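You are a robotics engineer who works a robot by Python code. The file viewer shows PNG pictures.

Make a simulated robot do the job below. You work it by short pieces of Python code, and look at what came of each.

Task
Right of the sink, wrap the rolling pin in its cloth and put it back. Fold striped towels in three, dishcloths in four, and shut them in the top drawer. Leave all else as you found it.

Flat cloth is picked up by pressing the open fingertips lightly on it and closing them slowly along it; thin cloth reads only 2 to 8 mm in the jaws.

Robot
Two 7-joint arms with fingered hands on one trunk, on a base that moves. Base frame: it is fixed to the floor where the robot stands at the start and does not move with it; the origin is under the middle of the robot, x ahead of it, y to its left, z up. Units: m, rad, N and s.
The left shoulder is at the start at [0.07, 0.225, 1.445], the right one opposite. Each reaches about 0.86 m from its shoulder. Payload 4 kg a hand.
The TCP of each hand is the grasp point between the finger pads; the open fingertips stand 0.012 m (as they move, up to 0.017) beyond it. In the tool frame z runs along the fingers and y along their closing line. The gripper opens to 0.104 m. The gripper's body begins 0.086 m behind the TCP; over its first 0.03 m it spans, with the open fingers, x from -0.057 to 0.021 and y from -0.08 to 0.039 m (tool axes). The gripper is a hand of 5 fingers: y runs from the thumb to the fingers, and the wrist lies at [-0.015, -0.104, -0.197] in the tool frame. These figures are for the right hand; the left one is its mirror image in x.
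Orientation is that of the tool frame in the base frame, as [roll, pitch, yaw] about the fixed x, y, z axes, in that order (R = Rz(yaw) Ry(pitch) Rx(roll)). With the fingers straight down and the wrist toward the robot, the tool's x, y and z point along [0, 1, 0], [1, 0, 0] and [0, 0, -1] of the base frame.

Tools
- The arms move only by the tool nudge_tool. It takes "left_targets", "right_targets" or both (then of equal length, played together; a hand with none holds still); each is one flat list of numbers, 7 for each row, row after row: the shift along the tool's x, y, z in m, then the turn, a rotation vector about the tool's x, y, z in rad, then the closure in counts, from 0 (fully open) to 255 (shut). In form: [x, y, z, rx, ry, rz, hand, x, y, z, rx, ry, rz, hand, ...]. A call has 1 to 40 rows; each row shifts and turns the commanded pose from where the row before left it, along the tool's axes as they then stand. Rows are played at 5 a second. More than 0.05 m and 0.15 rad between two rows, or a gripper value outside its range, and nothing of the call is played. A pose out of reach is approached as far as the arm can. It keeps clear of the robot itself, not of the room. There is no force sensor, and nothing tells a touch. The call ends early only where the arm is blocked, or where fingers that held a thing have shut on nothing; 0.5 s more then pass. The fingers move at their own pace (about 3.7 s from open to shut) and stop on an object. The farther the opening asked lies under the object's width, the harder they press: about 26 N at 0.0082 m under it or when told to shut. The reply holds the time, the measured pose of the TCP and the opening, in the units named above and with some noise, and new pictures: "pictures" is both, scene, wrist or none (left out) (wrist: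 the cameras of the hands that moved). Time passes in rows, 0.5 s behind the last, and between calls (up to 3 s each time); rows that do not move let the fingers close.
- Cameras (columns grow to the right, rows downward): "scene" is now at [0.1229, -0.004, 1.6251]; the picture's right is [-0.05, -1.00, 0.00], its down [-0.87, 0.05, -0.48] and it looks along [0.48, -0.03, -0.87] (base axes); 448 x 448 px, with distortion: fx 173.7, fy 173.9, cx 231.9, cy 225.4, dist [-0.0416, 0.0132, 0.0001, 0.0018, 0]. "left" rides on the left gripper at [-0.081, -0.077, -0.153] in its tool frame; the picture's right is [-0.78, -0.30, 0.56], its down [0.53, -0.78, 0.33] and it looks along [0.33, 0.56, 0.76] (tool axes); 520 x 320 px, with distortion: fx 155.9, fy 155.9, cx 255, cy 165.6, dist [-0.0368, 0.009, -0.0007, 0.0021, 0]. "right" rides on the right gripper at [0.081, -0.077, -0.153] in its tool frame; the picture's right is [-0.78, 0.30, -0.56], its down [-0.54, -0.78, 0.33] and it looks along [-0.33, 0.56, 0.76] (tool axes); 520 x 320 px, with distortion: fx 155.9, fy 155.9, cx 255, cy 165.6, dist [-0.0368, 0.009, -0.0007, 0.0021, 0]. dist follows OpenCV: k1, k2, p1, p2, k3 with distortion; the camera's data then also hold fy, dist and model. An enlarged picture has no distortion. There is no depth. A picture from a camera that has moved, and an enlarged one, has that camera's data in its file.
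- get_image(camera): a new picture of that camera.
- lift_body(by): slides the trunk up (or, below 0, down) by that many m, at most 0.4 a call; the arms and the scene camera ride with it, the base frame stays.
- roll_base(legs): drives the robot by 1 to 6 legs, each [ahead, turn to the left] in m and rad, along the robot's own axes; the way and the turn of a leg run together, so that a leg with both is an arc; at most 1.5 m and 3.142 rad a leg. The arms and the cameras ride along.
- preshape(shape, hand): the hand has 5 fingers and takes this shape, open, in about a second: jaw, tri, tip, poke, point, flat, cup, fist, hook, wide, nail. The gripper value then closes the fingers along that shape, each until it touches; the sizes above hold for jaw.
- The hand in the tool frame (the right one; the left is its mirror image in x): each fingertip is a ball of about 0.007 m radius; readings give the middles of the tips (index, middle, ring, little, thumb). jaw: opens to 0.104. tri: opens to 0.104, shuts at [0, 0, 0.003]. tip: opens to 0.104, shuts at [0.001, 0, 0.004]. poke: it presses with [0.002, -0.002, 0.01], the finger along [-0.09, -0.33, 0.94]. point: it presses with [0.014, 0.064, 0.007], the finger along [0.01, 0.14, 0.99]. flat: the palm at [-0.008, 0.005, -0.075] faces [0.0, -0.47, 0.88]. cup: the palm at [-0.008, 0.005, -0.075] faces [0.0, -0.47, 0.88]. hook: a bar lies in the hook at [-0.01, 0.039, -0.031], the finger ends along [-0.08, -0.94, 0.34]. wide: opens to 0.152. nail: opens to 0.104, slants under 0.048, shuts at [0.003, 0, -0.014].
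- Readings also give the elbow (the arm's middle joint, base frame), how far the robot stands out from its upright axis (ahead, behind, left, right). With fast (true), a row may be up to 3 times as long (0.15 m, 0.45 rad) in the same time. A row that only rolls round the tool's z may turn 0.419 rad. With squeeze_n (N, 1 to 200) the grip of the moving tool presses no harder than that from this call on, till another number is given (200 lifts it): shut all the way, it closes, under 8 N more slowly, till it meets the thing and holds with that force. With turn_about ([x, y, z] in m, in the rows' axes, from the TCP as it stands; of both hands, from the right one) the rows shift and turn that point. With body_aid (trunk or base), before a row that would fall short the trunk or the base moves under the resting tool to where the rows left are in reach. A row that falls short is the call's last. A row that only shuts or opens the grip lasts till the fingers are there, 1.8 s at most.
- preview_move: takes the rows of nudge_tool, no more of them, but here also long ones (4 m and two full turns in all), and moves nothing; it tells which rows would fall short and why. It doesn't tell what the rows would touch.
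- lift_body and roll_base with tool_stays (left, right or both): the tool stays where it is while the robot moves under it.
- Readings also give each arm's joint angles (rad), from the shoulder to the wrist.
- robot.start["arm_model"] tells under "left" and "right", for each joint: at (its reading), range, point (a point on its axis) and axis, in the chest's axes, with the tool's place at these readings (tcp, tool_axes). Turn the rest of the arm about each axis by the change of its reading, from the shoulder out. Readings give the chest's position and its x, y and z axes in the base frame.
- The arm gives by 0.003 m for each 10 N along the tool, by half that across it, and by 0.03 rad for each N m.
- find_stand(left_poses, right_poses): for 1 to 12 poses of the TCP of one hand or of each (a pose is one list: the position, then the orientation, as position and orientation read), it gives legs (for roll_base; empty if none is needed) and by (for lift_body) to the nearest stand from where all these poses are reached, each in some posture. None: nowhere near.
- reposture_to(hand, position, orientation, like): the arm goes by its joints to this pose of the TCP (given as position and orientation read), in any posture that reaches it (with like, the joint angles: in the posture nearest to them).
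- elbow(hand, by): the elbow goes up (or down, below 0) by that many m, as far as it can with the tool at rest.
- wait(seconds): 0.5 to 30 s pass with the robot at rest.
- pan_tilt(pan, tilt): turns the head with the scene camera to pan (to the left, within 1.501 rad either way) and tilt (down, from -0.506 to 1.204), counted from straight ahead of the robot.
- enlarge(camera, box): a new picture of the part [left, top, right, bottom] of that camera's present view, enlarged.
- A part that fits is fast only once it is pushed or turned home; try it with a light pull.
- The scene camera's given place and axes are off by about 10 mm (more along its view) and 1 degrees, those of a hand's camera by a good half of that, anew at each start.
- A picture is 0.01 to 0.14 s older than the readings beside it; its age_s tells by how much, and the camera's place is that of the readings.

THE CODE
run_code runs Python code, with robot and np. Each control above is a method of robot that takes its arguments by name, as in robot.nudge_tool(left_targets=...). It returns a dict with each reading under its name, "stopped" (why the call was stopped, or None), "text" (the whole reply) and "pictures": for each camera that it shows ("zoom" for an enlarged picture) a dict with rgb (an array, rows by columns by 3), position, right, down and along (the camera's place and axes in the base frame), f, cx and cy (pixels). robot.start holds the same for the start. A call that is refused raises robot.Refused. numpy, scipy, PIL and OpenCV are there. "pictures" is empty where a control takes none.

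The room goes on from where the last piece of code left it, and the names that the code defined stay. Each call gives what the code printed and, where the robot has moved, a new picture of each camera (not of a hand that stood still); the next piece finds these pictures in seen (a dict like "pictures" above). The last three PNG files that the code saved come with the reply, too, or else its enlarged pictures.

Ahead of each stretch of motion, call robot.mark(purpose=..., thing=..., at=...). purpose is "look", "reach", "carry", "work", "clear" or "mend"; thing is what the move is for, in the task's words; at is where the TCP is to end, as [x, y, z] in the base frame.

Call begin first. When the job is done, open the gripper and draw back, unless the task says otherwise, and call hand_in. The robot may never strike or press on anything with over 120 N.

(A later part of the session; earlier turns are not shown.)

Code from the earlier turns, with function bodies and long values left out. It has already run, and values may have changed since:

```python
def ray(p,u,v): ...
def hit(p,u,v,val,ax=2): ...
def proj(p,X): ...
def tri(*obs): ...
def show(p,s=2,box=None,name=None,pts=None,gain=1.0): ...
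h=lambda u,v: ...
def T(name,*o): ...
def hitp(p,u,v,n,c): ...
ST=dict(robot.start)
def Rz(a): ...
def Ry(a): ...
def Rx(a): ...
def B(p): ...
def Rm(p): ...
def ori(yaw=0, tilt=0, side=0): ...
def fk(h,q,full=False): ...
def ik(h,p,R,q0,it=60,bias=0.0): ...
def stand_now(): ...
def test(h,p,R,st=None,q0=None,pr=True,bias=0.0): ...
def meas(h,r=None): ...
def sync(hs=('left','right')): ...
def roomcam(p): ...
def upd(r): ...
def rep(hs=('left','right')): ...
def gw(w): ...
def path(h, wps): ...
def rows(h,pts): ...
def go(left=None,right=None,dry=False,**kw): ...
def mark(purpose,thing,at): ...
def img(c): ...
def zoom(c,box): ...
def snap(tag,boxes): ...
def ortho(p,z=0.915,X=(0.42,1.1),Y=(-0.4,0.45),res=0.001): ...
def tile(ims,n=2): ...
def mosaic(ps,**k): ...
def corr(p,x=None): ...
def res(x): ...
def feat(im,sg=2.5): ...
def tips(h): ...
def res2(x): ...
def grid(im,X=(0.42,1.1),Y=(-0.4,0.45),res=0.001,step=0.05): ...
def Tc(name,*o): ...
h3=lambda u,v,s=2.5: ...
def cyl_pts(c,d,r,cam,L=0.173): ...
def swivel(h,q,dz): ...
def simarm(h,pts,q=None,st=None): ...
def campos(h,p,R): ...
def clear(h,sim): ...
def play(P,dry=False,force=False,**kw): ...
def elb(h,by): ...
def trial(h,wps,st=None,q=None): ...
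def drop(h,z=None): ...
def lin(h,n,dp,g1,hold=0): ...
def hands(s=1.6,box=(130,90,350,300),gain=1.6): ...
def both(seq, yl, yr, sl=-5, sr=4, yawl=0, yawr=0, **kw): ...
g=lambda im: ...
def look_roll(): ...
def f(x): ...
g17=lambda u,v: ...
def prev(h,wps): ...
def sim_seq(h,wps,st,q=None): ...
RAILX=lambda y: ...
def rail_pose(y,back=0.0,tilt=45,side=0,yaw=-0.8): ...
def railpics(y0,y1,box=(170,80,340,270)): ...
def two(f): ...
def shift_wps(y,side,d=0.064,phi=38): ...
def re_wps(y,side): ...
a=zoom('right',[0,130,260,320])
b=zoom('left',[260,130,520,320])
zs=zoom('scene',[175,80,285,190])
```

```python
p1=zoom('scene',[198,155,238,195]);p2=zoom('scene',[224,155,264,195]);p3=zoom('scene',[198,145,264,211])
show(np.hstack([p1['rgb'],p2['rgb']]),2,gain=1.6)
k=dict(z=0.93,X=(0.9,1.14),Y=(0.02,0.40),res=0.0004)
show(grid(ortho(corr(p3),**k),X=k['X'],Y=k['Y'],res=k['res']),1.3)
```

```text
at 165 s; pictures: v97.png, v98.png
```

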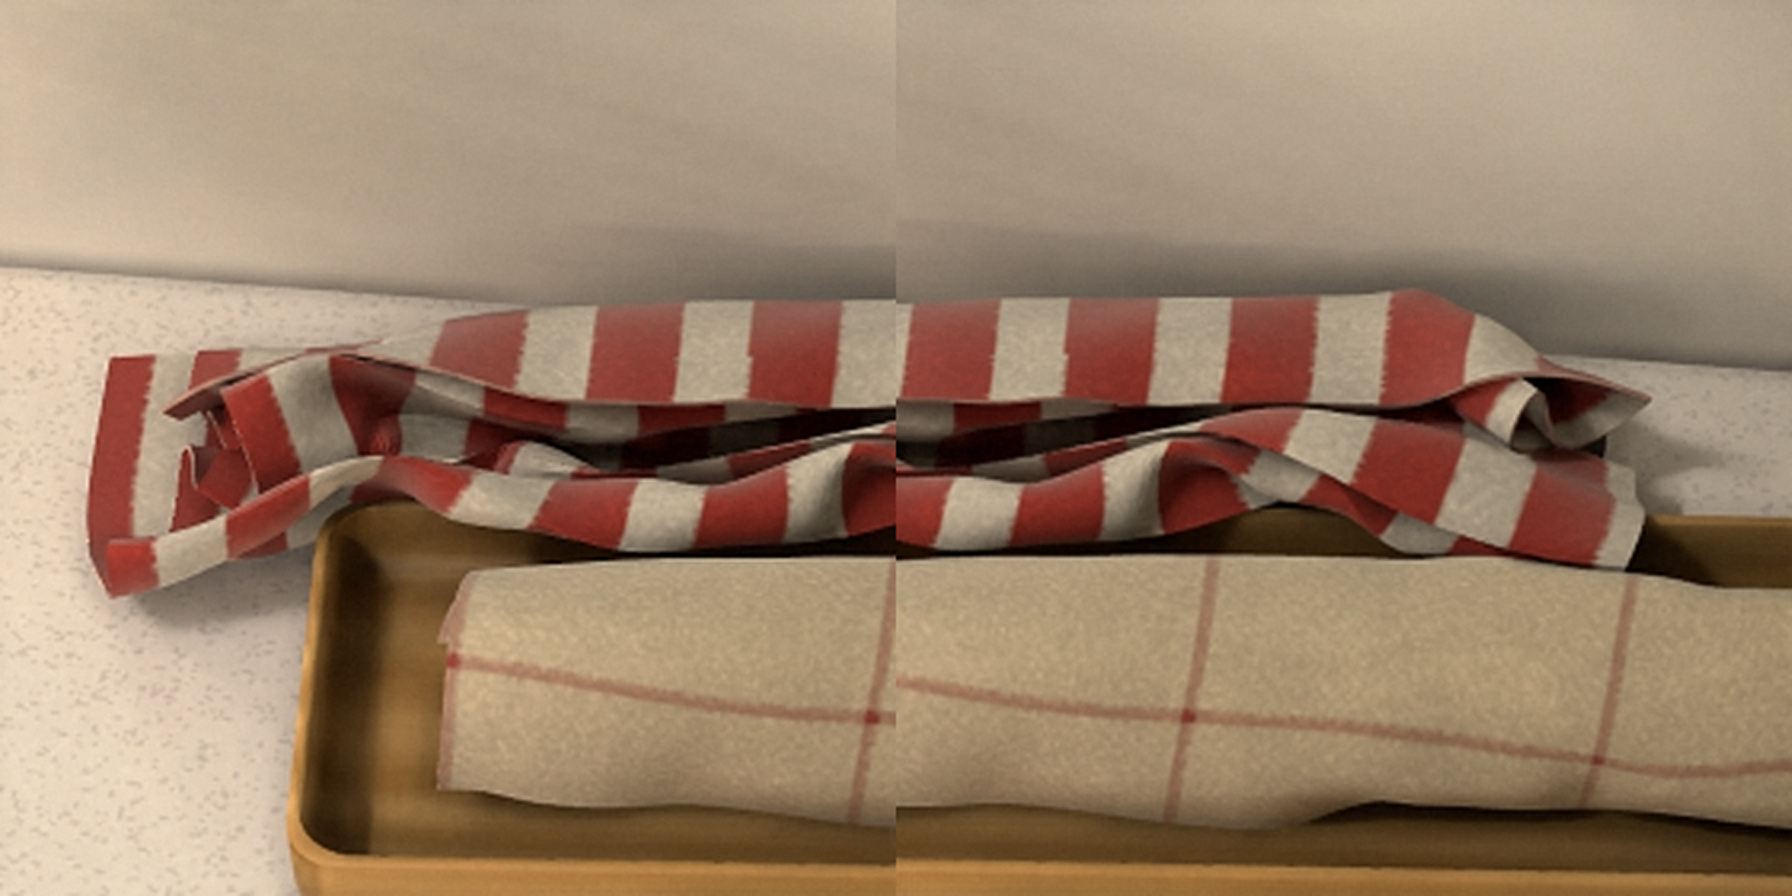

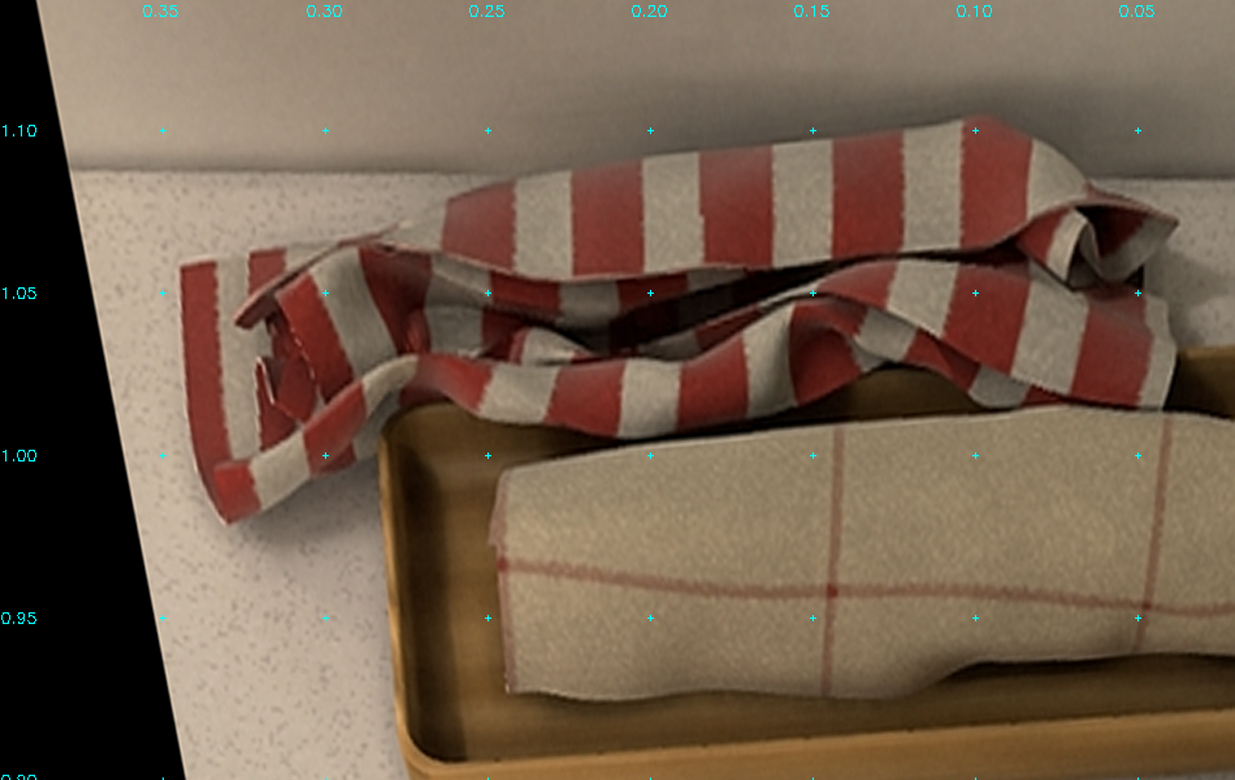

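```python
s0=stand_now()
for hd in(0.154,0.08):
  for zt in(1.28,1.24):
    for t in(32,42):
        st=(s0[0],s0[1],hd,zt);print(hd,zt,t)
        test('left',[1.04,0.295,0.95],ori(0,t,-3),st=st);test('right',[1.045,0.085,0.955],ori(0,t,3),st=st)
```

```text
0.154 1.28 32
left [1.04  0.295 0.95 ] err 0.005 q [ 1.2  -0.11 -1.26  0.13  0.43 -0.06  0.81] elb [0.551 0.326 1.168] wr [0.843 0.32  1.062]
right [1.045 0.085 0.955] err 0.000 q [ 0.92  0.1  -0.7   0.76 -0.34 -0.58  1.08] elb [ 0.581 -0.089  1.094] wr [0.852 0.06  1.066]
0.154 1.28 42
left [1.04  0.295 0.95 ] err 0.002 q [ 1.11 -0.19  0.57  0.13 -1.    0.17  0.38] elb [0.544 0.326 1.15 ] wr [0.829 0.32  1.027]
right [1.045 0.085 0.955] err 0.000 q [ 0.84  0.08 -0.65  0.77 -0.8  -0.49  1.42] elb [ 0.565 -0.086  1.073] wr [0.836 0.06  1.031]
0.154 1.24 32
left [1.04  0.295 0.95 ] err 0.000 q [ 1.2   0.03 -1.17  0.44  0.32 -0.25  0.84] elb [0.548 0.372 1.127] wr [0.847 0.32  1.061]
right [1.045 0.085 0.955] err 0.000 q [ 0.94  0.13 -0.69  0.88 -0.23 -0.68  0.98] elb [ 0.586 -0.099  1.06 ] wr [0.853 0.06  1.066]
0.154 1.24 42
left [1.04  0.295 0.95 ] err 0.000 q [ 1.03 -0.   -0.72  0.52 -0.54 -0.15  1.2 ] elb [0.529 0.364 1.082] wr [0.831 0.32  1.026]
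right [1.045 0.085 0.955] err 0.000 q [ 0.86  0.12 -0.67  0.91 -0.6  -0.58  1.24] elb [ 0.57  -0.1    1.037] wr [0.836 0.06  1.031]
0.08 1.28 32
left [1.04  0.295 0.95 ] err 0.000 q [ 1.1   0.12 -1.07  0.5   0.09 -0.24  0.99] elb [0.552 0.377 1.138] wr [0.847 0.32  1.061]
right [1.045 0.085 0.955] err 0.000 q [ 1.   -0.03 -0.73  0.58 -0.39 -0.5   1.13] elb [ 0.576 -0.072  1.115] wr [0.852 0.06  1.066]
0.08 1.28 42
left [1.04  0.295 0.95 ] err 0.000 q [ 0.92  0.03 -0.46  0.54 -0.84 -0.09  1.28] elb [0.53  0.352 1.094] wr [0.831 0.32  1.026]
right [1.045 0.085 0.955] err 0.000 q [ 0.92 -0.04 -0.68  0.59 -0.92 -0.43  1.54] elb [ 0.562 -0.072  1.093] wr [0.836 0.06  1.031]
0.08 1.24 32
left [1.04  0.295 0.95 ] err 0.000 q [ 1.13  0.2  -1.1   0.68  0.21 -0.37  0.92] elb [0.552 0.402 1.109] wr [0.847 0.32  1.061]
right [1.045 0.085 0.955] err 0.000 q [ 1.01  0.01 -0.73  0.73 -0.26 -0.61  1.  ] elb [ 0.579 -0.087  1.077] wr [0.852 0.06  1.066]
0.08 1.24 42
left [1.04  0.295 0.95 ] err 0.000 q [ 0.97  0.16 -0.81  0.72 -0.4  -0.26  1.19] elb [0.532 0.392 1.067] wr [0.831 0.32  1.026]
right [1.045 0.085 0.955] err 0.000 q [ 0.92  0.01 -0.7   0.76 -0.66 -0.52  1.3 ] elb [ 0.564 -0.088  1.053] wr [0.836 0.06  1.031]
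at 165 s; pictures: none, as the robot has not moved
```

```python
mark('mend','red striped towel',[0.97,0.085,1.04])
go(left=[(4,[0.965,0.325,1.33],None,None),(4,[0.955,0.335,1.24],ori(3,35,-3),gw(0.03))],right=[(4,[0.965,0.11,1.33],None,None),(4,[0.965,0.12,1.24],ori(3,35,3),gw(0.03))])
upd(robot.roll_base(legs=[[0,-0.055]]));upd(robot.lift_body(by=-0.195));sync();print(stand_now());rep()
a=zoom('right',[40,40,300,240]);b=zoom('left',[220,40,480,240]);p1=zoom('scene',[180,130,270,190])
show(b,2,gain=1.9);show(a,2,gain=1.6);show(p1,2,gain=1.5)
```

```text
left p [0.9549 0.3352 1.239 ] dp(mm) [-0.1  0.2 -1. ] dR [-0.003 -0.002  0.001] w 0.0304 elb [0.487 0.502 1.305] q [ 1.06  0.46 -1.05  1.34  0.16 -0.73  1.  ]
right p [0.9648 0.1202 1.2398] dp(mm) [-0.2  0.2 -0.2] dR [-0.002  0.002  0.002] w 0.0285 elb [ 0.568 -0.129  1.239] q [ 0.84  0.22 -0.71  1.43 -0.18 -1.02  0.89]
(np.float64(0.20492622263565888), np.float64(0.10003845898593393), np.float64(0.10022426909562115), np.float64(1.2485000000000002))
left p [0.966  0.2945 1.0462] dp(mm) [0. 0. 0.] dR [0. 0. 0.] w 0.031 elb [0.509 0.487 1.11 ] q [ 1.06  0.46 -1.04  1.35  0.17 -0.74  0.99]
right p [0.9649 0.0796 1.0454] dp(mm) [0. 0. 0.] dR [0. 0. 0.] w 0.0313 elb [ 0.556 -0.149  1.044] q [ 0.84  0.22 -0.71  1.43 -0.18 -1.02  0.89]
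at 172 s; pictures: scene, right, left, v99.png, v100.png, v101.png
```

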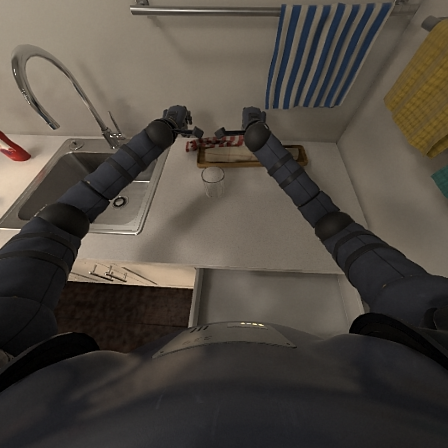

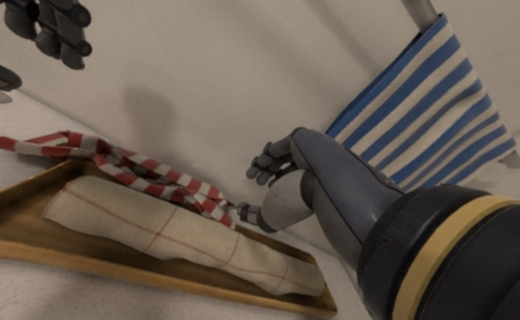

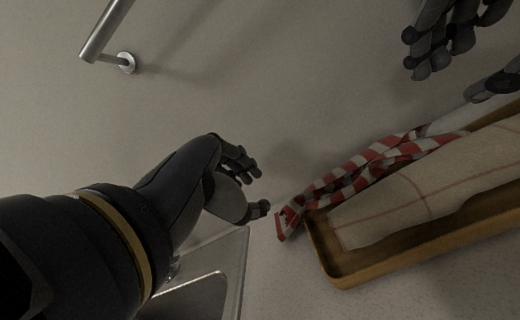

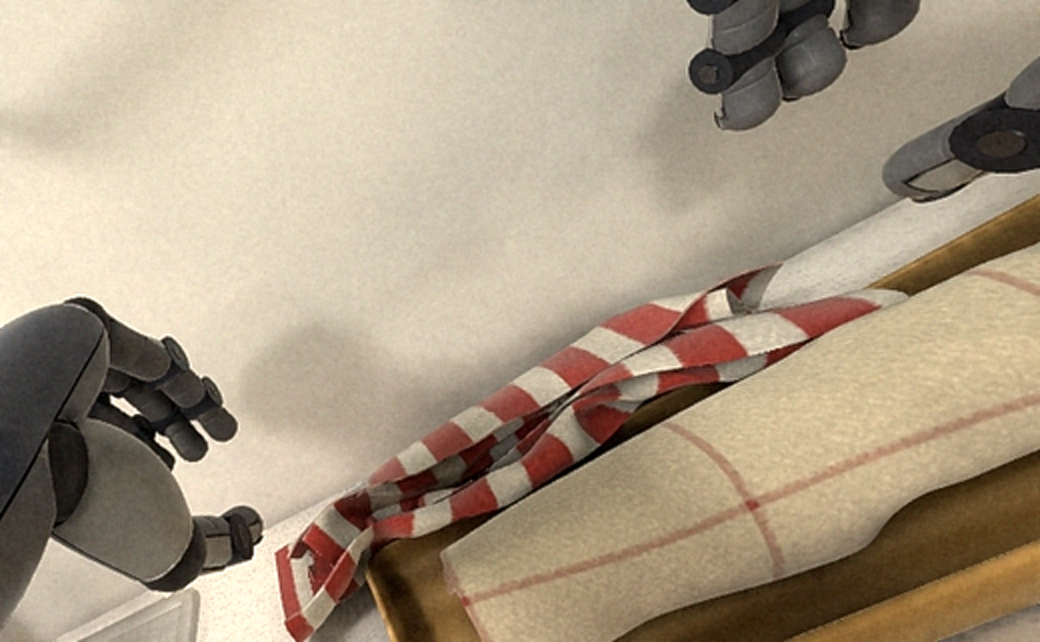

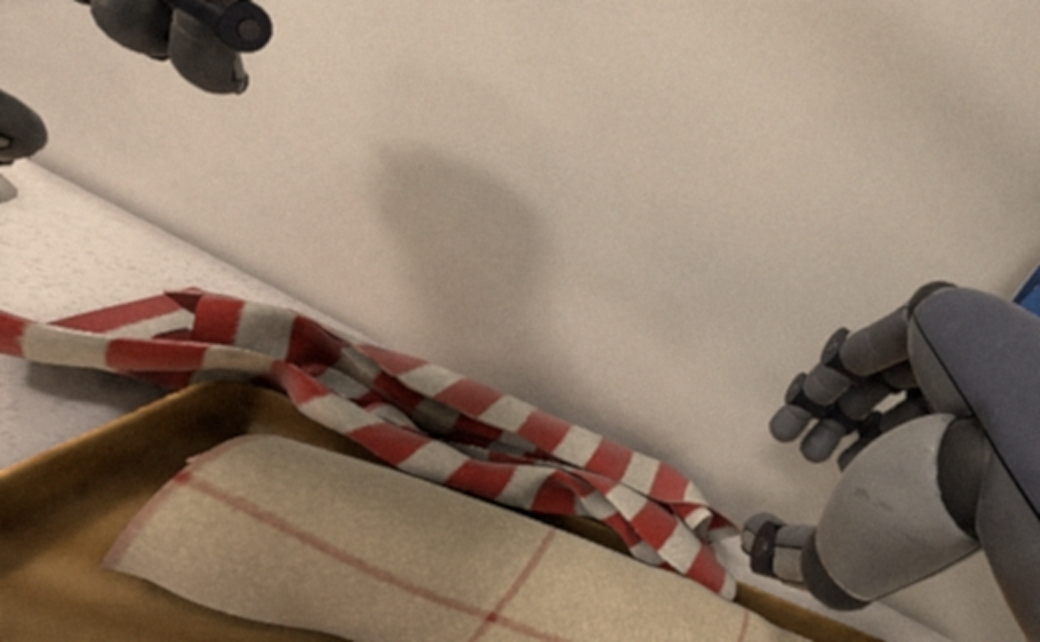

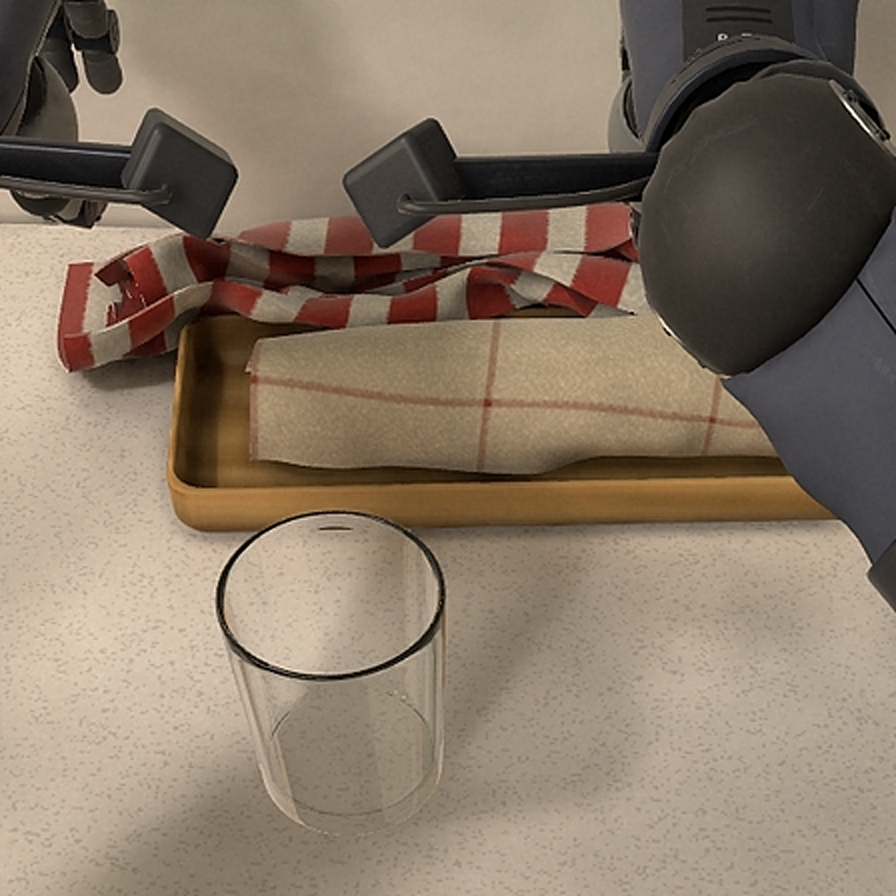

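```python
bL=zoom('left',[268,170,358,245]);bR=zoom('left',[350,105,470,185]);aL=zoom('right',[30,110,150,190]);aR=zoom('right',[150,160,250,235])
show(np.hstack([bL['rgb'],bR['rgb']]),1.7,gain=2.0);show(np.hstack([aL['rgb'],aR['rgb']]),1.7,gain=1.7)
show(p3,3.5,box=[0,120,448,300],gain=1.6)
```

```text
at 172 s; pictures: v102.png, v103.png, v104.png
```

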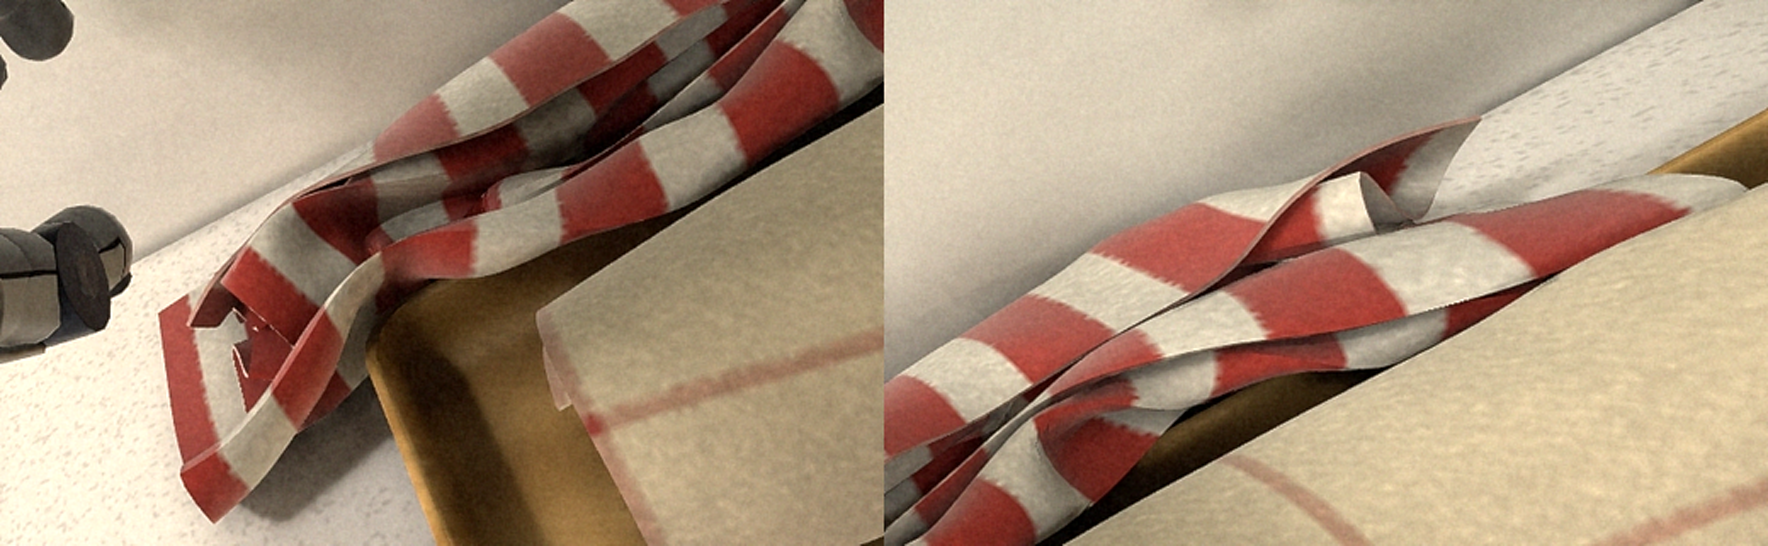

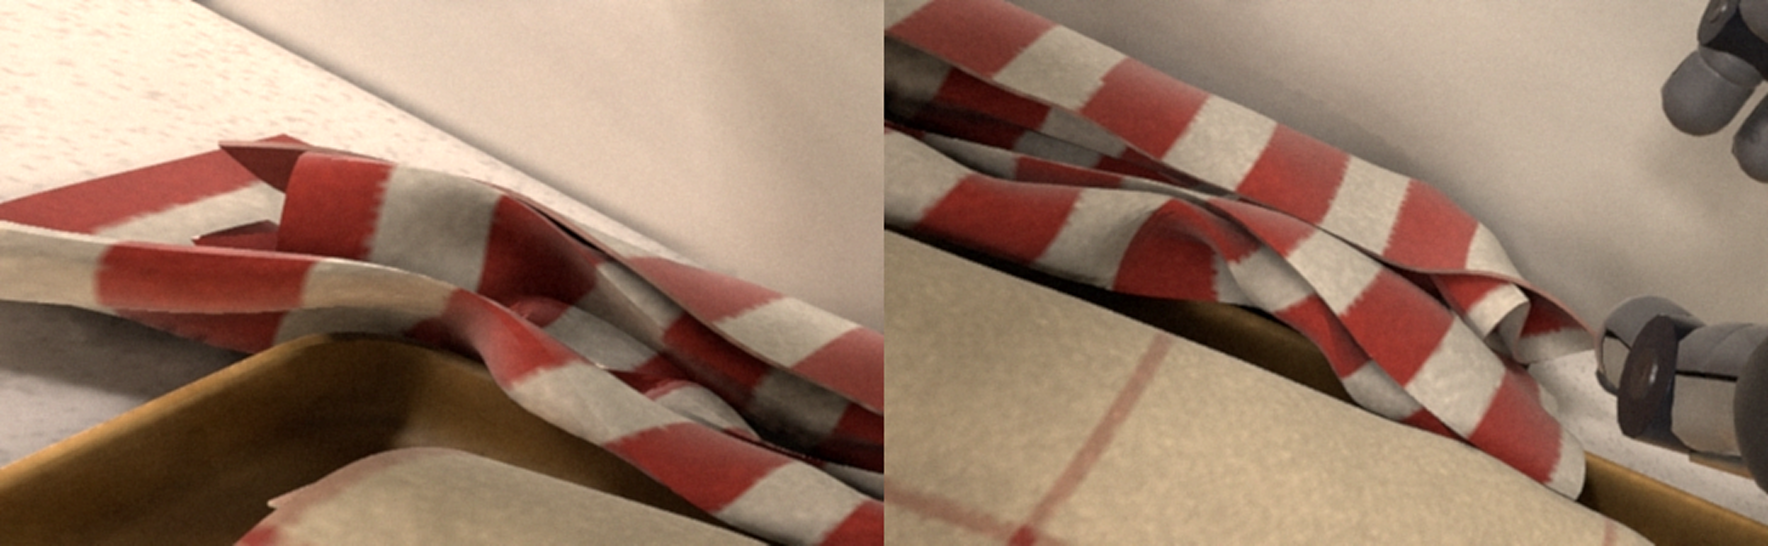

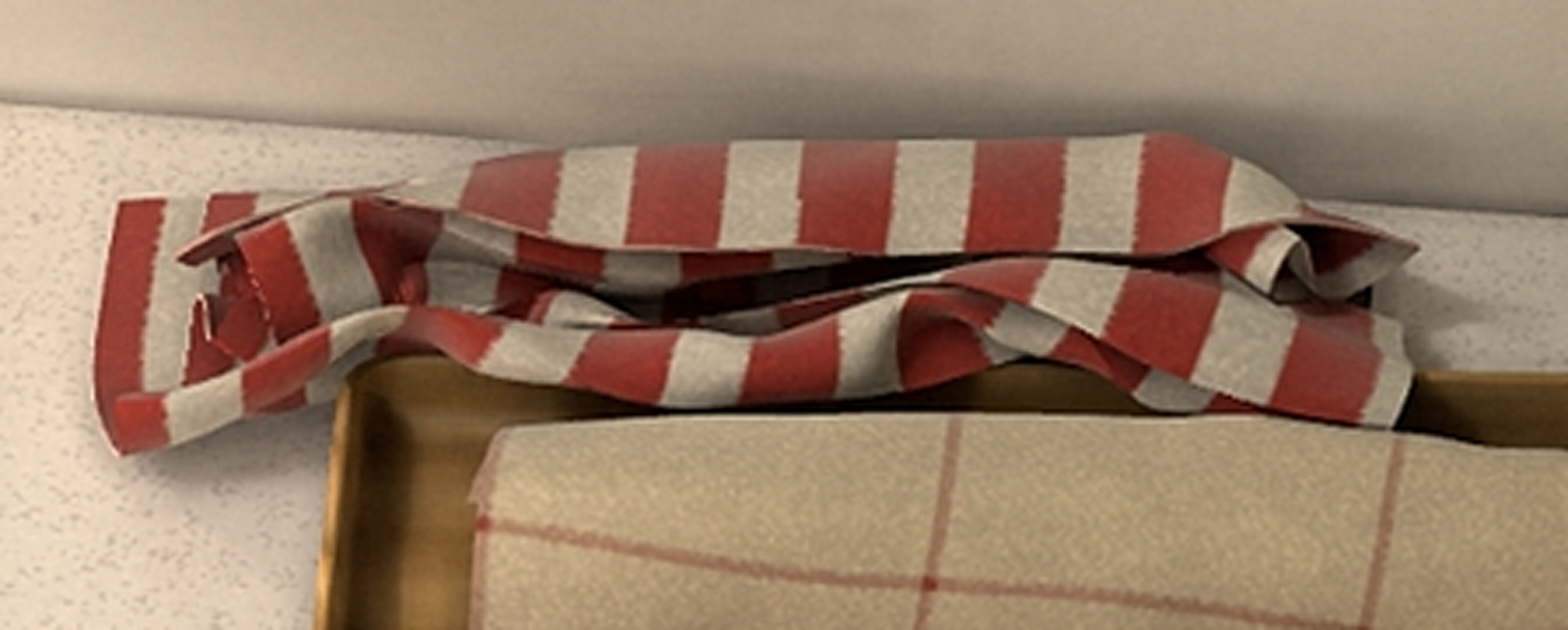

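```python
q3=lambda u,v:((u+.5)/3.5-.5,(v+.5)/3.5-.5+120)
G=lambda u,v:g17(u if u<884 else u-884,v)
Tc('hem L corner',(bL,*G(191,327)),(aL,*G(220,146)),(p3,*q3(177,260)))
Tc('hem R corner',(bR,*G(1481,119)),(aR,*G(1595,337)),(p3,*q3(1419,247)))
Tc('hem 3rd red R',(bL,*G(458,135)),(aL,*G(718,326)),(p3,*q3(552,238)))
Tc('hem 2nd red L',(bL,*G(298,195)),(aL,*G(505,189)),(p3,*q3(345,196)))
Tc('hem right a',(aR,*G(1384,256)),(p3,*q3(1133,252)),(bR,*G(1190,293)))
Tc('hem right b',(aR,*G(1463,271)),(p3,*q3(1222,235)),(bR,*G(1272,220)))
Tc('inner fold L',(bL,*G(224,282)),(aL,*G(297,153)),(p3,*q3(238,238)))
Tc('inner fold R',(bR,*G(1360,172)),(aR,*G(1518,284)),(p3,*q3(1287,228)))
Tc('top crest R',(bR,*G(1198,203)),(aR,*G(1478,223)),(p3,*q3(1232,158)))
Tc('top crest L',(bL,*G(438,96)),(p3,*q3(563,152)))
Tc('front crest L',(bL,*G(384,252)),(aL,*G(455,289)),(p3,*q3(410,308)))
Tc('front L end',(bL,*G(181,470)),(p3,*q3(117,397)))
Tc('front crest R',(bR,*G(1336,249)),(aR,*G(1453,315)),(p3,*q3(1224,275)))
Tc('bottom corner L',(bL,*G(159,312)),(aL,*G(285,134)),(p3,*q3(119,201)))
Tc('glass rim far',(p1,*h(331,512)),(p1,*h(331,512))) if 0 else None
print('glass rim',[hit(corr(p1),*h(*uv),1.012).round(3) for uv in[(335,512),(330,677),(217,600),(445,595)]])
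```

```text
hem L corner [1.031  0.3248 0.9394] [0.0003, 0.0004, 0.0001]
hem R corner [1.0518 0.0405 0.9493] [0.0014, 0.002, 0.0008]
hem 3rd red R [1.0362 0.2377 0.9503] [0.0009, 0.0004, 0.001]
hem 2nd red L [1.0373 0.2826 0.9566] [0.0023, 0.0002, 0.0021]
hem right a [1.0467 0.1044 0.9466] [0.0005, 0.0003, 0.0002]
hem right b [1.0457 0.0851 0.9546] [0.0003, 0.0001, 0.0002]
inner fold L [1.0253 0.3078 0.9521] [0.0007, 0.0007, 0.0008]
inner fold R [1.0415 0.0712 0.9606] [0.0022, 0.0017, 0.0012]
top crest R [1.0741 0.0831 0.9501] [0.0007, 0.0003, 0.0009]
top crest L [1.0797 0.2404 0.9334] [0.0009, 0.0009]
front crest L [1.0028 0.2644 0.9578] [0.0005, 0.0001, 0.0004]
front L end [0.9861 0.3307 0.9409] [0.0001, 0.0001]
front crest R [1.0344 0.0834 0.9504] [0.0018, 0.0006, 0.0023]
bottom corner L [1.0768 0.3505 0.9119] [0.0004, 0.0003, 0.0002]
glass rim [array([0.804, 0.188, 1.012]), array([0.728, 0.183, 1.012]), array([0.761, 0.224, 1.012]), array([0.766, 0.148, 1.012])]
at 172 s; pictures: none, as the robot has not moved
```

```python
Tc('front crest R2',(bR,*G(1587,190)),(aR,*G(1528,374)),(p3,*q3(1372,316)))
Tc('front crest R1',(bR,*G(1465,224)),(aR,*G(1503,364)),(p3,*q3(1298,308)))
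Tc('flap R side low',(bR,*G(1424,218)),(aR,*G(1522,363)),(p3,*q3(1345,300)))
Tc('flap R hem last red',(bR,*G(1431,134)),(aR,*G(1582,325)),(p3,*q3(1400,238)))
Tc('flap R hem mid',(bR,*G(1345,161)),(aR,*G(1524,281)),(p3,*q3(1303,209)))
Tc('inner fold R end low',(bR,*G(1377,234)),(p3,*q3(1310,292)))
Tc('flap L side',(bL,*G(218,326)),(aL,*G(262,178)),(p3,*q3(205,264)))
Tc('inner L w/r top',(bL,*G(249,248)),(aL,*G(390,165)),(p3,*q3(287,217)))
Tc('inner L 2 top',(bL,*G(290,203)),(aL,*G(503,193)),(p3,*q3(352,200)))
Tc('inner 3rd red L top',(bL,*G(439,152)),(aL,*G(678,315)),(p3,*q3(516,232)))
Tc('inner 3rd red R top',(bL,*G(515,122)),(aL,*G(770,372)),(p3,*q3(605,250)))
Tc('front 3 L',(bL,*G(556,186)),(aL,*G(678,422)),(p3,*q3(590,330)))
```

```text
front crest R2 [1.0239 0.0536 0.9493] [0.0074, 0.0079, 0.0051]
front crest R1 [1.0267 0.0667 0.9489] [0.0032, 0.0011, 0.0026]
flap R side low [1.051  0.0546 0.9321] [0.0003, 0.0002, 0.0001]
flap R hem last red [1.0581 0.0443 0.9464] [0.0003, 0.0011, 0.0008]
flap R hem mid [1.0504 0.0676 0.9575] [0.0017, 0.0018, 0.0016]
inner fold R end low [1.0525 0.0628 0.9325] [0.0, 0.0]
flap L side [1.0346 0.3198 0.9338] [0.0012, 0.0004, 0.0009]
inner L w/r top [1.0308 0.2976 0.9543] [0.0006, 0.0002, 0.0006]
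inner L 2 top [1.0382 0.2835 0.9547] [0.0001, 0.0002, 0.0002]
inner 3rd red L top [1.0371 0.2453 0.9485] [0.0008, 0.0006, 0.0009]
inner 3rd red R top [1.0389 0.2254 0.944 ] [0.0006, 0.0005, 0.0005]
front 3 L [1.0076 0.2251 0.9487] [0.0003, 0.001, 0.0009]
at 172 s; pictures: none, as the robot has not moved
```

```python
mark('mend','red striped towel',[1.052,0.049,0.946])
Rc=ori(0,28,3)
W=[(6,[1.044,0.05,0.985],Rc,gw(0.016)),(4,[1.0525,0.049,0.946],Rc,None)]
go(right=W)
print(tips('right'))
a=zoom('right',[190,140,310,250]);b=zoom('left',[350,105,470,185]);p1=zoom('scene',[225,125,275,170])
show(np.hstack([b['rgb'],a['rgb']]),1.7,gain=1.9);show(p1,2,gain=1.6)
```

```text
right p [1.0523 0.0491 0.9465] dp(mm) [-0.2  0.1  0.5] dR [-0.    -0.001  0.004] w 0.0152 elb [ 0.585 -0.104  1.085] q [ 1.01  0.09 -0.69  0.71 -0.1  -0.59  0.85]
[[1.0668 0.0555 0.9499]
 [1.0677 0.0385 0.9499]
 [1.0676 0.0206 0.9519]
 [1.0632 0.0061 0.9635]
 [1.0397 0.0492 0.9372]]
at 174 s; pictures: scene, right, v105.png, v106.png
```

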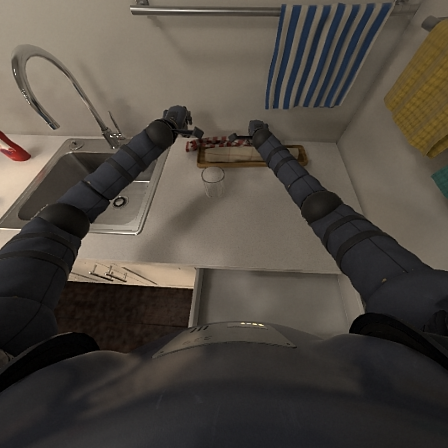

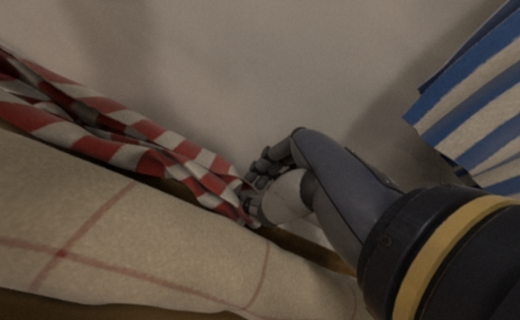

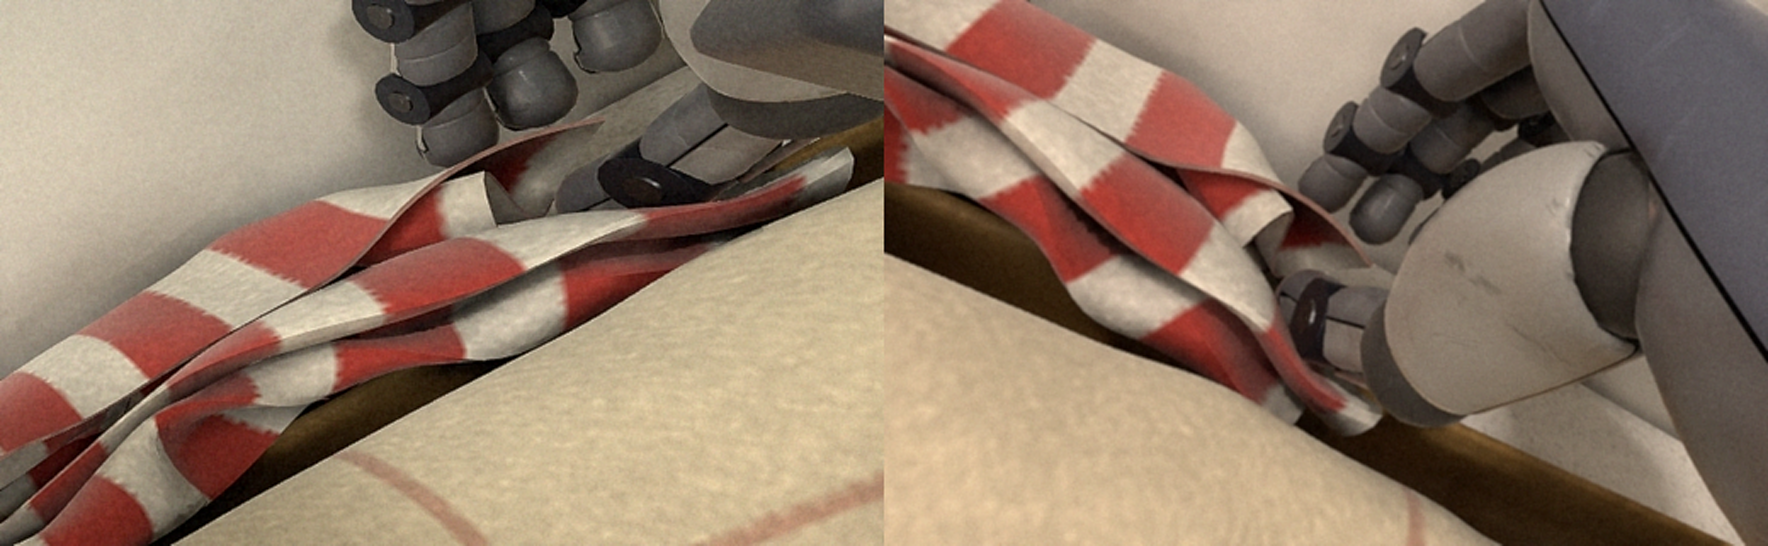

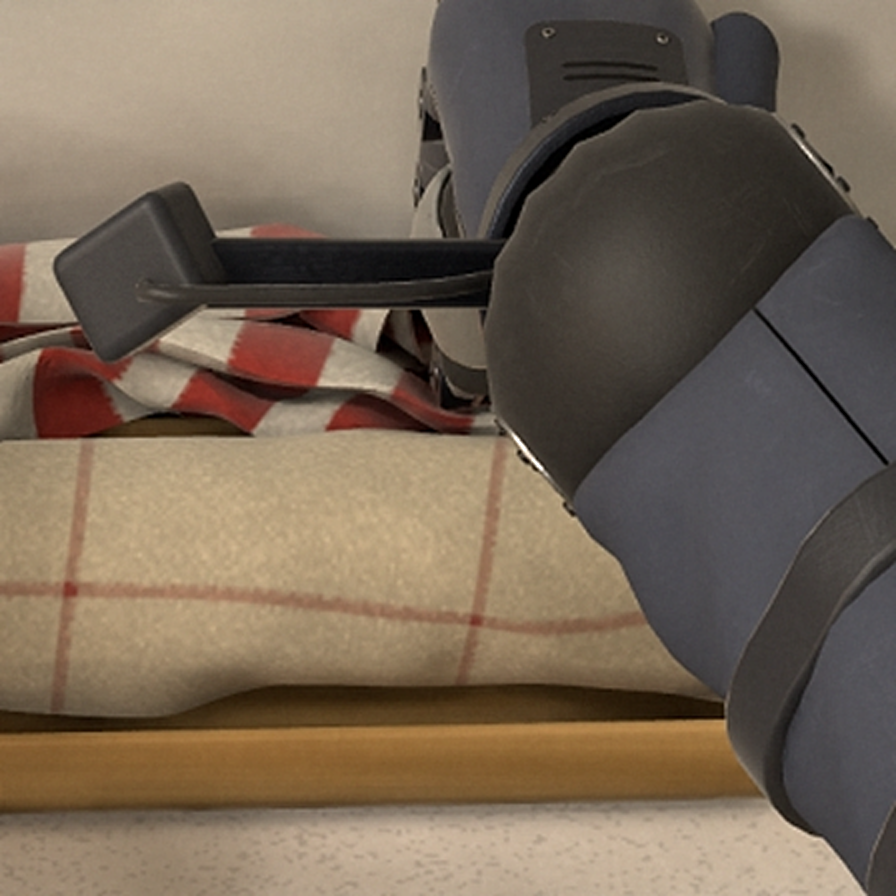

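```python
go(right=[(2,[1.0555,0.0515,0.942],None,None)])
play({'right':lin('right',5,[0,0,0],255,4)},squeeze_n=6)
print(ST['right_fingertips'])
go(right=[(5,[1.045,0.056,0.995],None,None)])
print(ST['right_fingertips'])
a=zoom('right',[30,100,330,290]);b=zoom('left',[260,50,500,250]);p1=zoom('scene',[180,120,270,175])
show(b,2,gain=2.0);show(a,2,gain=1.6);show(p1,2,gain=1.5)
```

```text
right p [1.0549 0.05   0.944 ] dp(mm) [-0.6 -1.5  2. ] dR [-0.001 -0.     0.001] w 0.0155 elb [ 0.586 -0.098  1.09 ] q [ 1.02  0.07 -0.69  0.66 -0.1  -0.57  0.85]
right p [1.0552 0.0509 0.9412] dp(mm) [-0.3 -0.6 -0.8] dR [-0.001 -0.001  0.003] w 0.0087 elb [ 0.586 -0.098  1.089] q [ 1.02  0.07 -0.69  0.66 -0.11 -0.56  0.86]
[[0.0059, 0.0084, 0.0032], [-0.011, 0.01, 0.0034], [-0.0279, 0.0062, 0.0014], [-0.0418, 0.0084, -0.0124], [0.0003, -0.0065, 0.0009]]
right p [1.045  0.0552 0.9945] dp(mm) [-0.  -0.8 -0.5] dR [-0.001 -0.001  0.001] w 0.0087 elb [ 0.587 -0.117  1.091] q [ 1.02  0.12 -0.7   0.88 -0.02 -0.74  0.8 ]
[[0.0059, 0.0084, 0.0032], [-0.011, 0.01, 0.0034], [-0.0279, 0.0062, 0.0014], [-0.0418, 0.0084, -0.0124], [0.0003, -0.0065, 0.0009]]
at 178 s; pictures: scene, right, v107.png, v108.png, v109.png
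```

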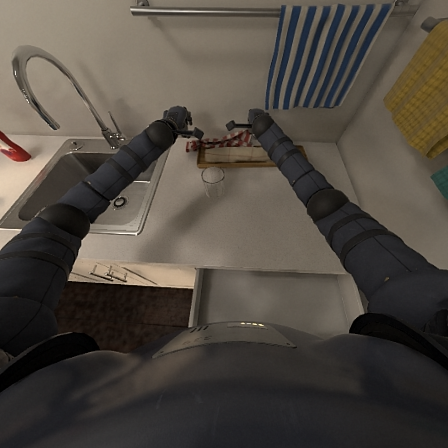

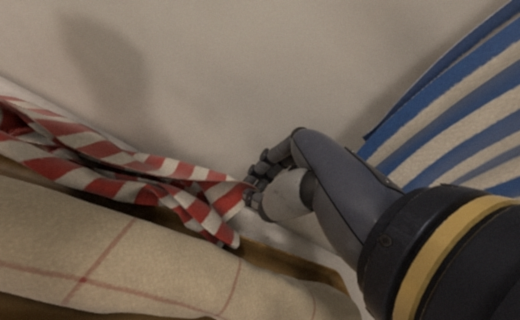

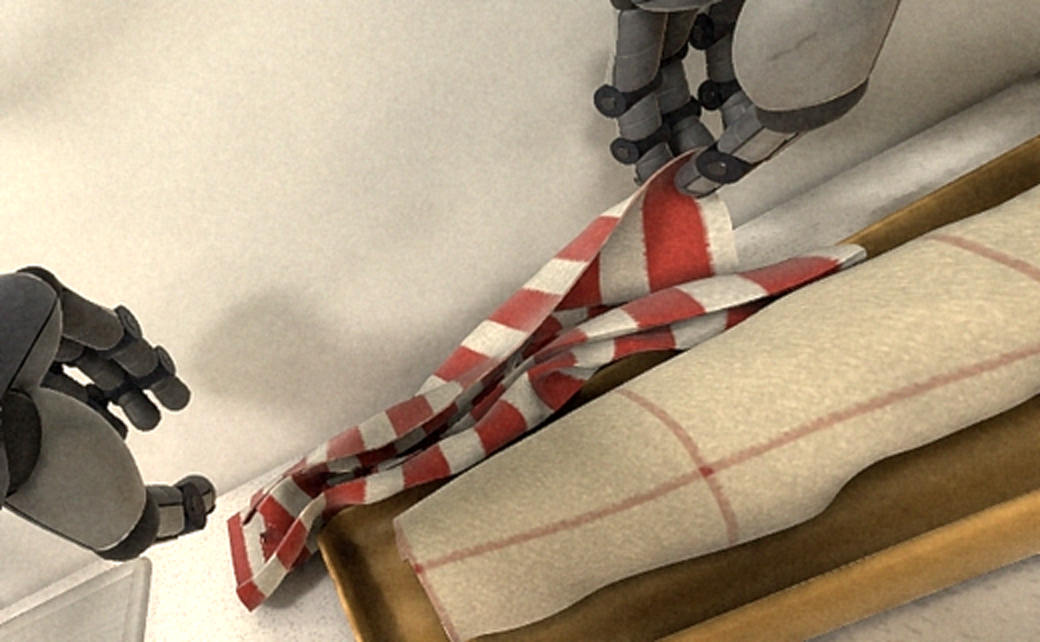

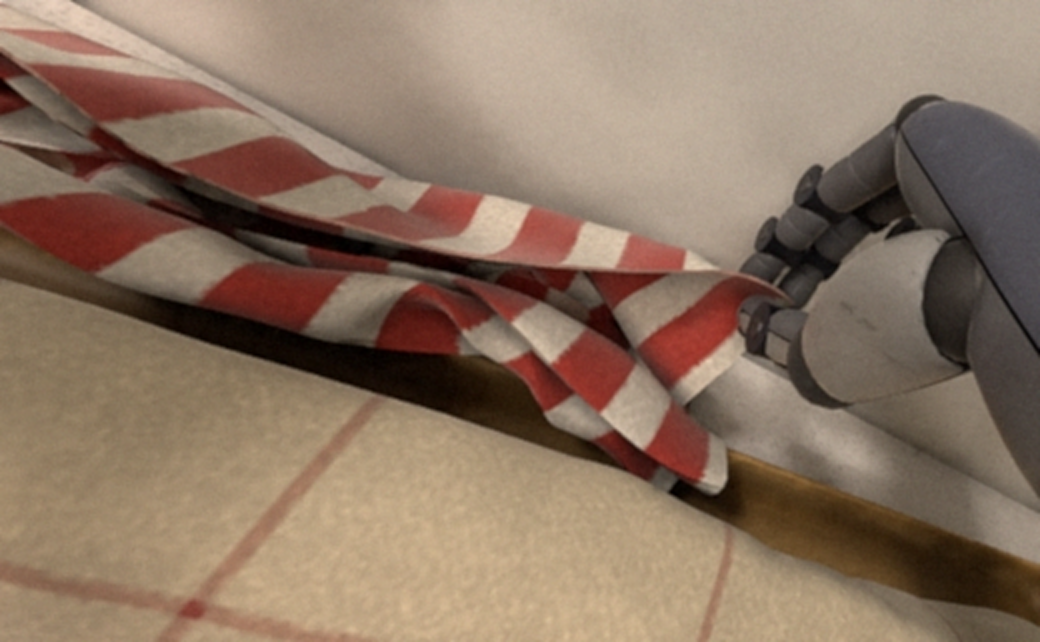

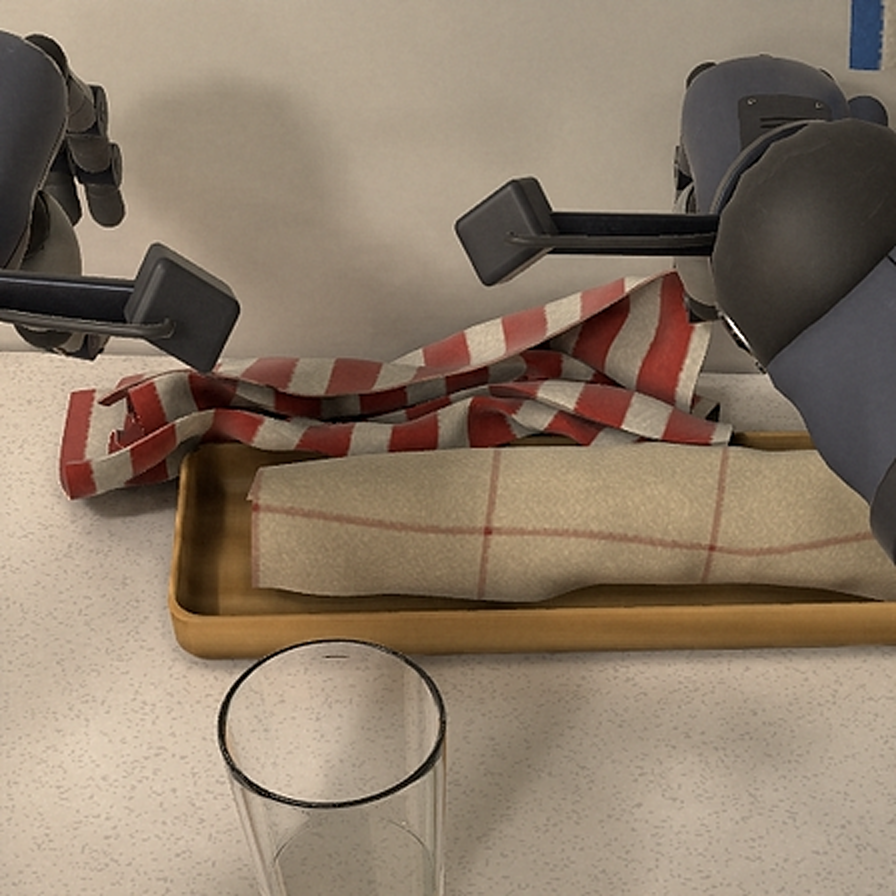

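```python
bL=zoom('left',[268,180,338,240]);aL=zoom('right',[0,60,110,150]);p1=zoom('scene',[182,132,212,158])
show(bL,2,gain=2.1);show(aL,2,gain=1.7);show(p1,2,gain=1.7)
```

```text
at 178 s; pictures: v110.png, v111.png, v112.png
```

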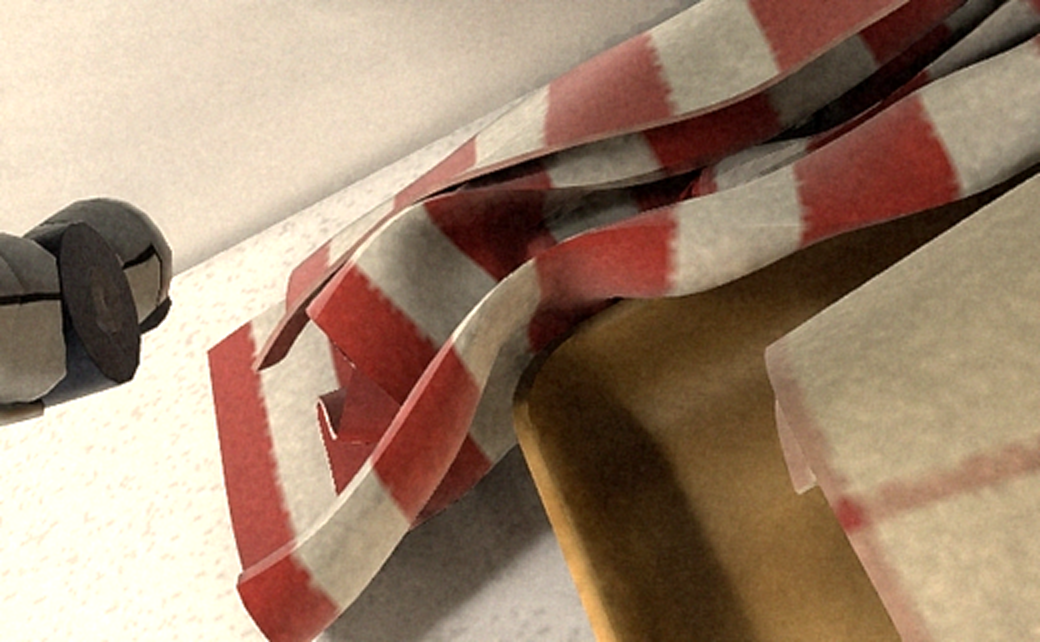

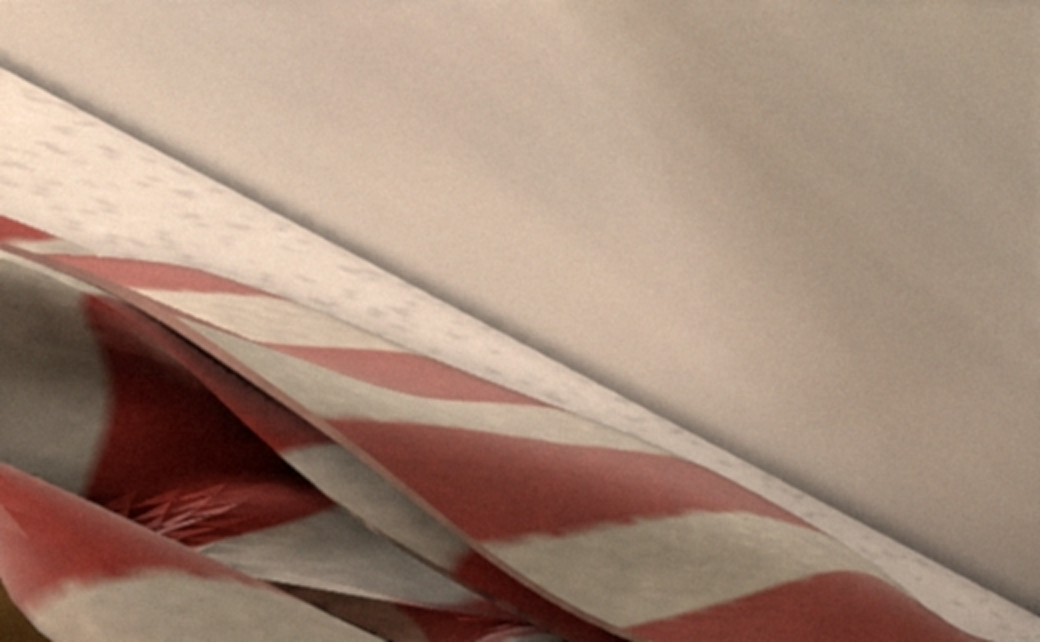

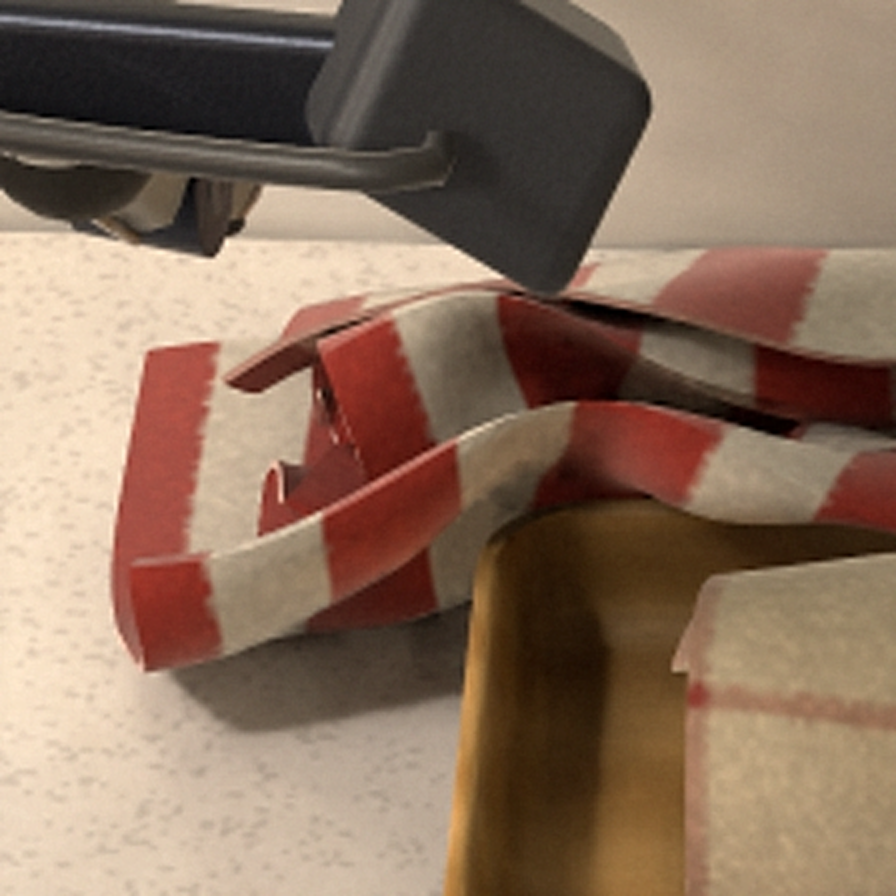

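```python
c0=Tc('corner',(bL,*h(256,369)),(p1,*h(224,381)))
c1=Tc('side',(bL,*h(279,364)),(p1,*h(248,393)))
c2=Tc('hem r/w',(bL,*h(327,268)),(p1,*h(362,317)))
c3=Tc('inner end',(bL,*h(307,312)),(p1,*h(317,342)))
c4=Tc('inner r/w',(bL,*h(354,266)),(p1,*h(392,318)))
c5=Tc('flap back',(bL,*h(291,270)),(p1,*h(298,310)))
c6=Tc('loop',(bL,*h(320,400)),(p1,*h(277,462)))
test('left',[1.036,0.315,0.94],ori(-15,42,-5))
```

```text
corner [1.0355 0.326  0.9359] [0.0002, 0.0002]
side [1.0428 0.3249 0.9285] [0.0001, 0.0001]
hem r/w [1.0499 0.3071 0.9374] [0.0007, 0.0007]
inner end [1.0296 0.3086 0.947 ] [0.0003, 0.0003]
inner r/w [1.0318 0.2971 0.9496] [0.0002, 0.0002]
flap back [1.0957 0.3301 0.906 ] [0.0003, 0.0003]
loop [1.0412 0.3225 0.9179] [0.0002, 0.0002]
left [1.036 0.315 0.94 ] err 0.000 q [ 1.18  0.15 -1.46  0.28  0.32  0.33  1.07] elb [0.553 0.39  1.127] wr [0.843 0.4   1.015]
at 178 s; pictures: none, as the robot has not moved
```

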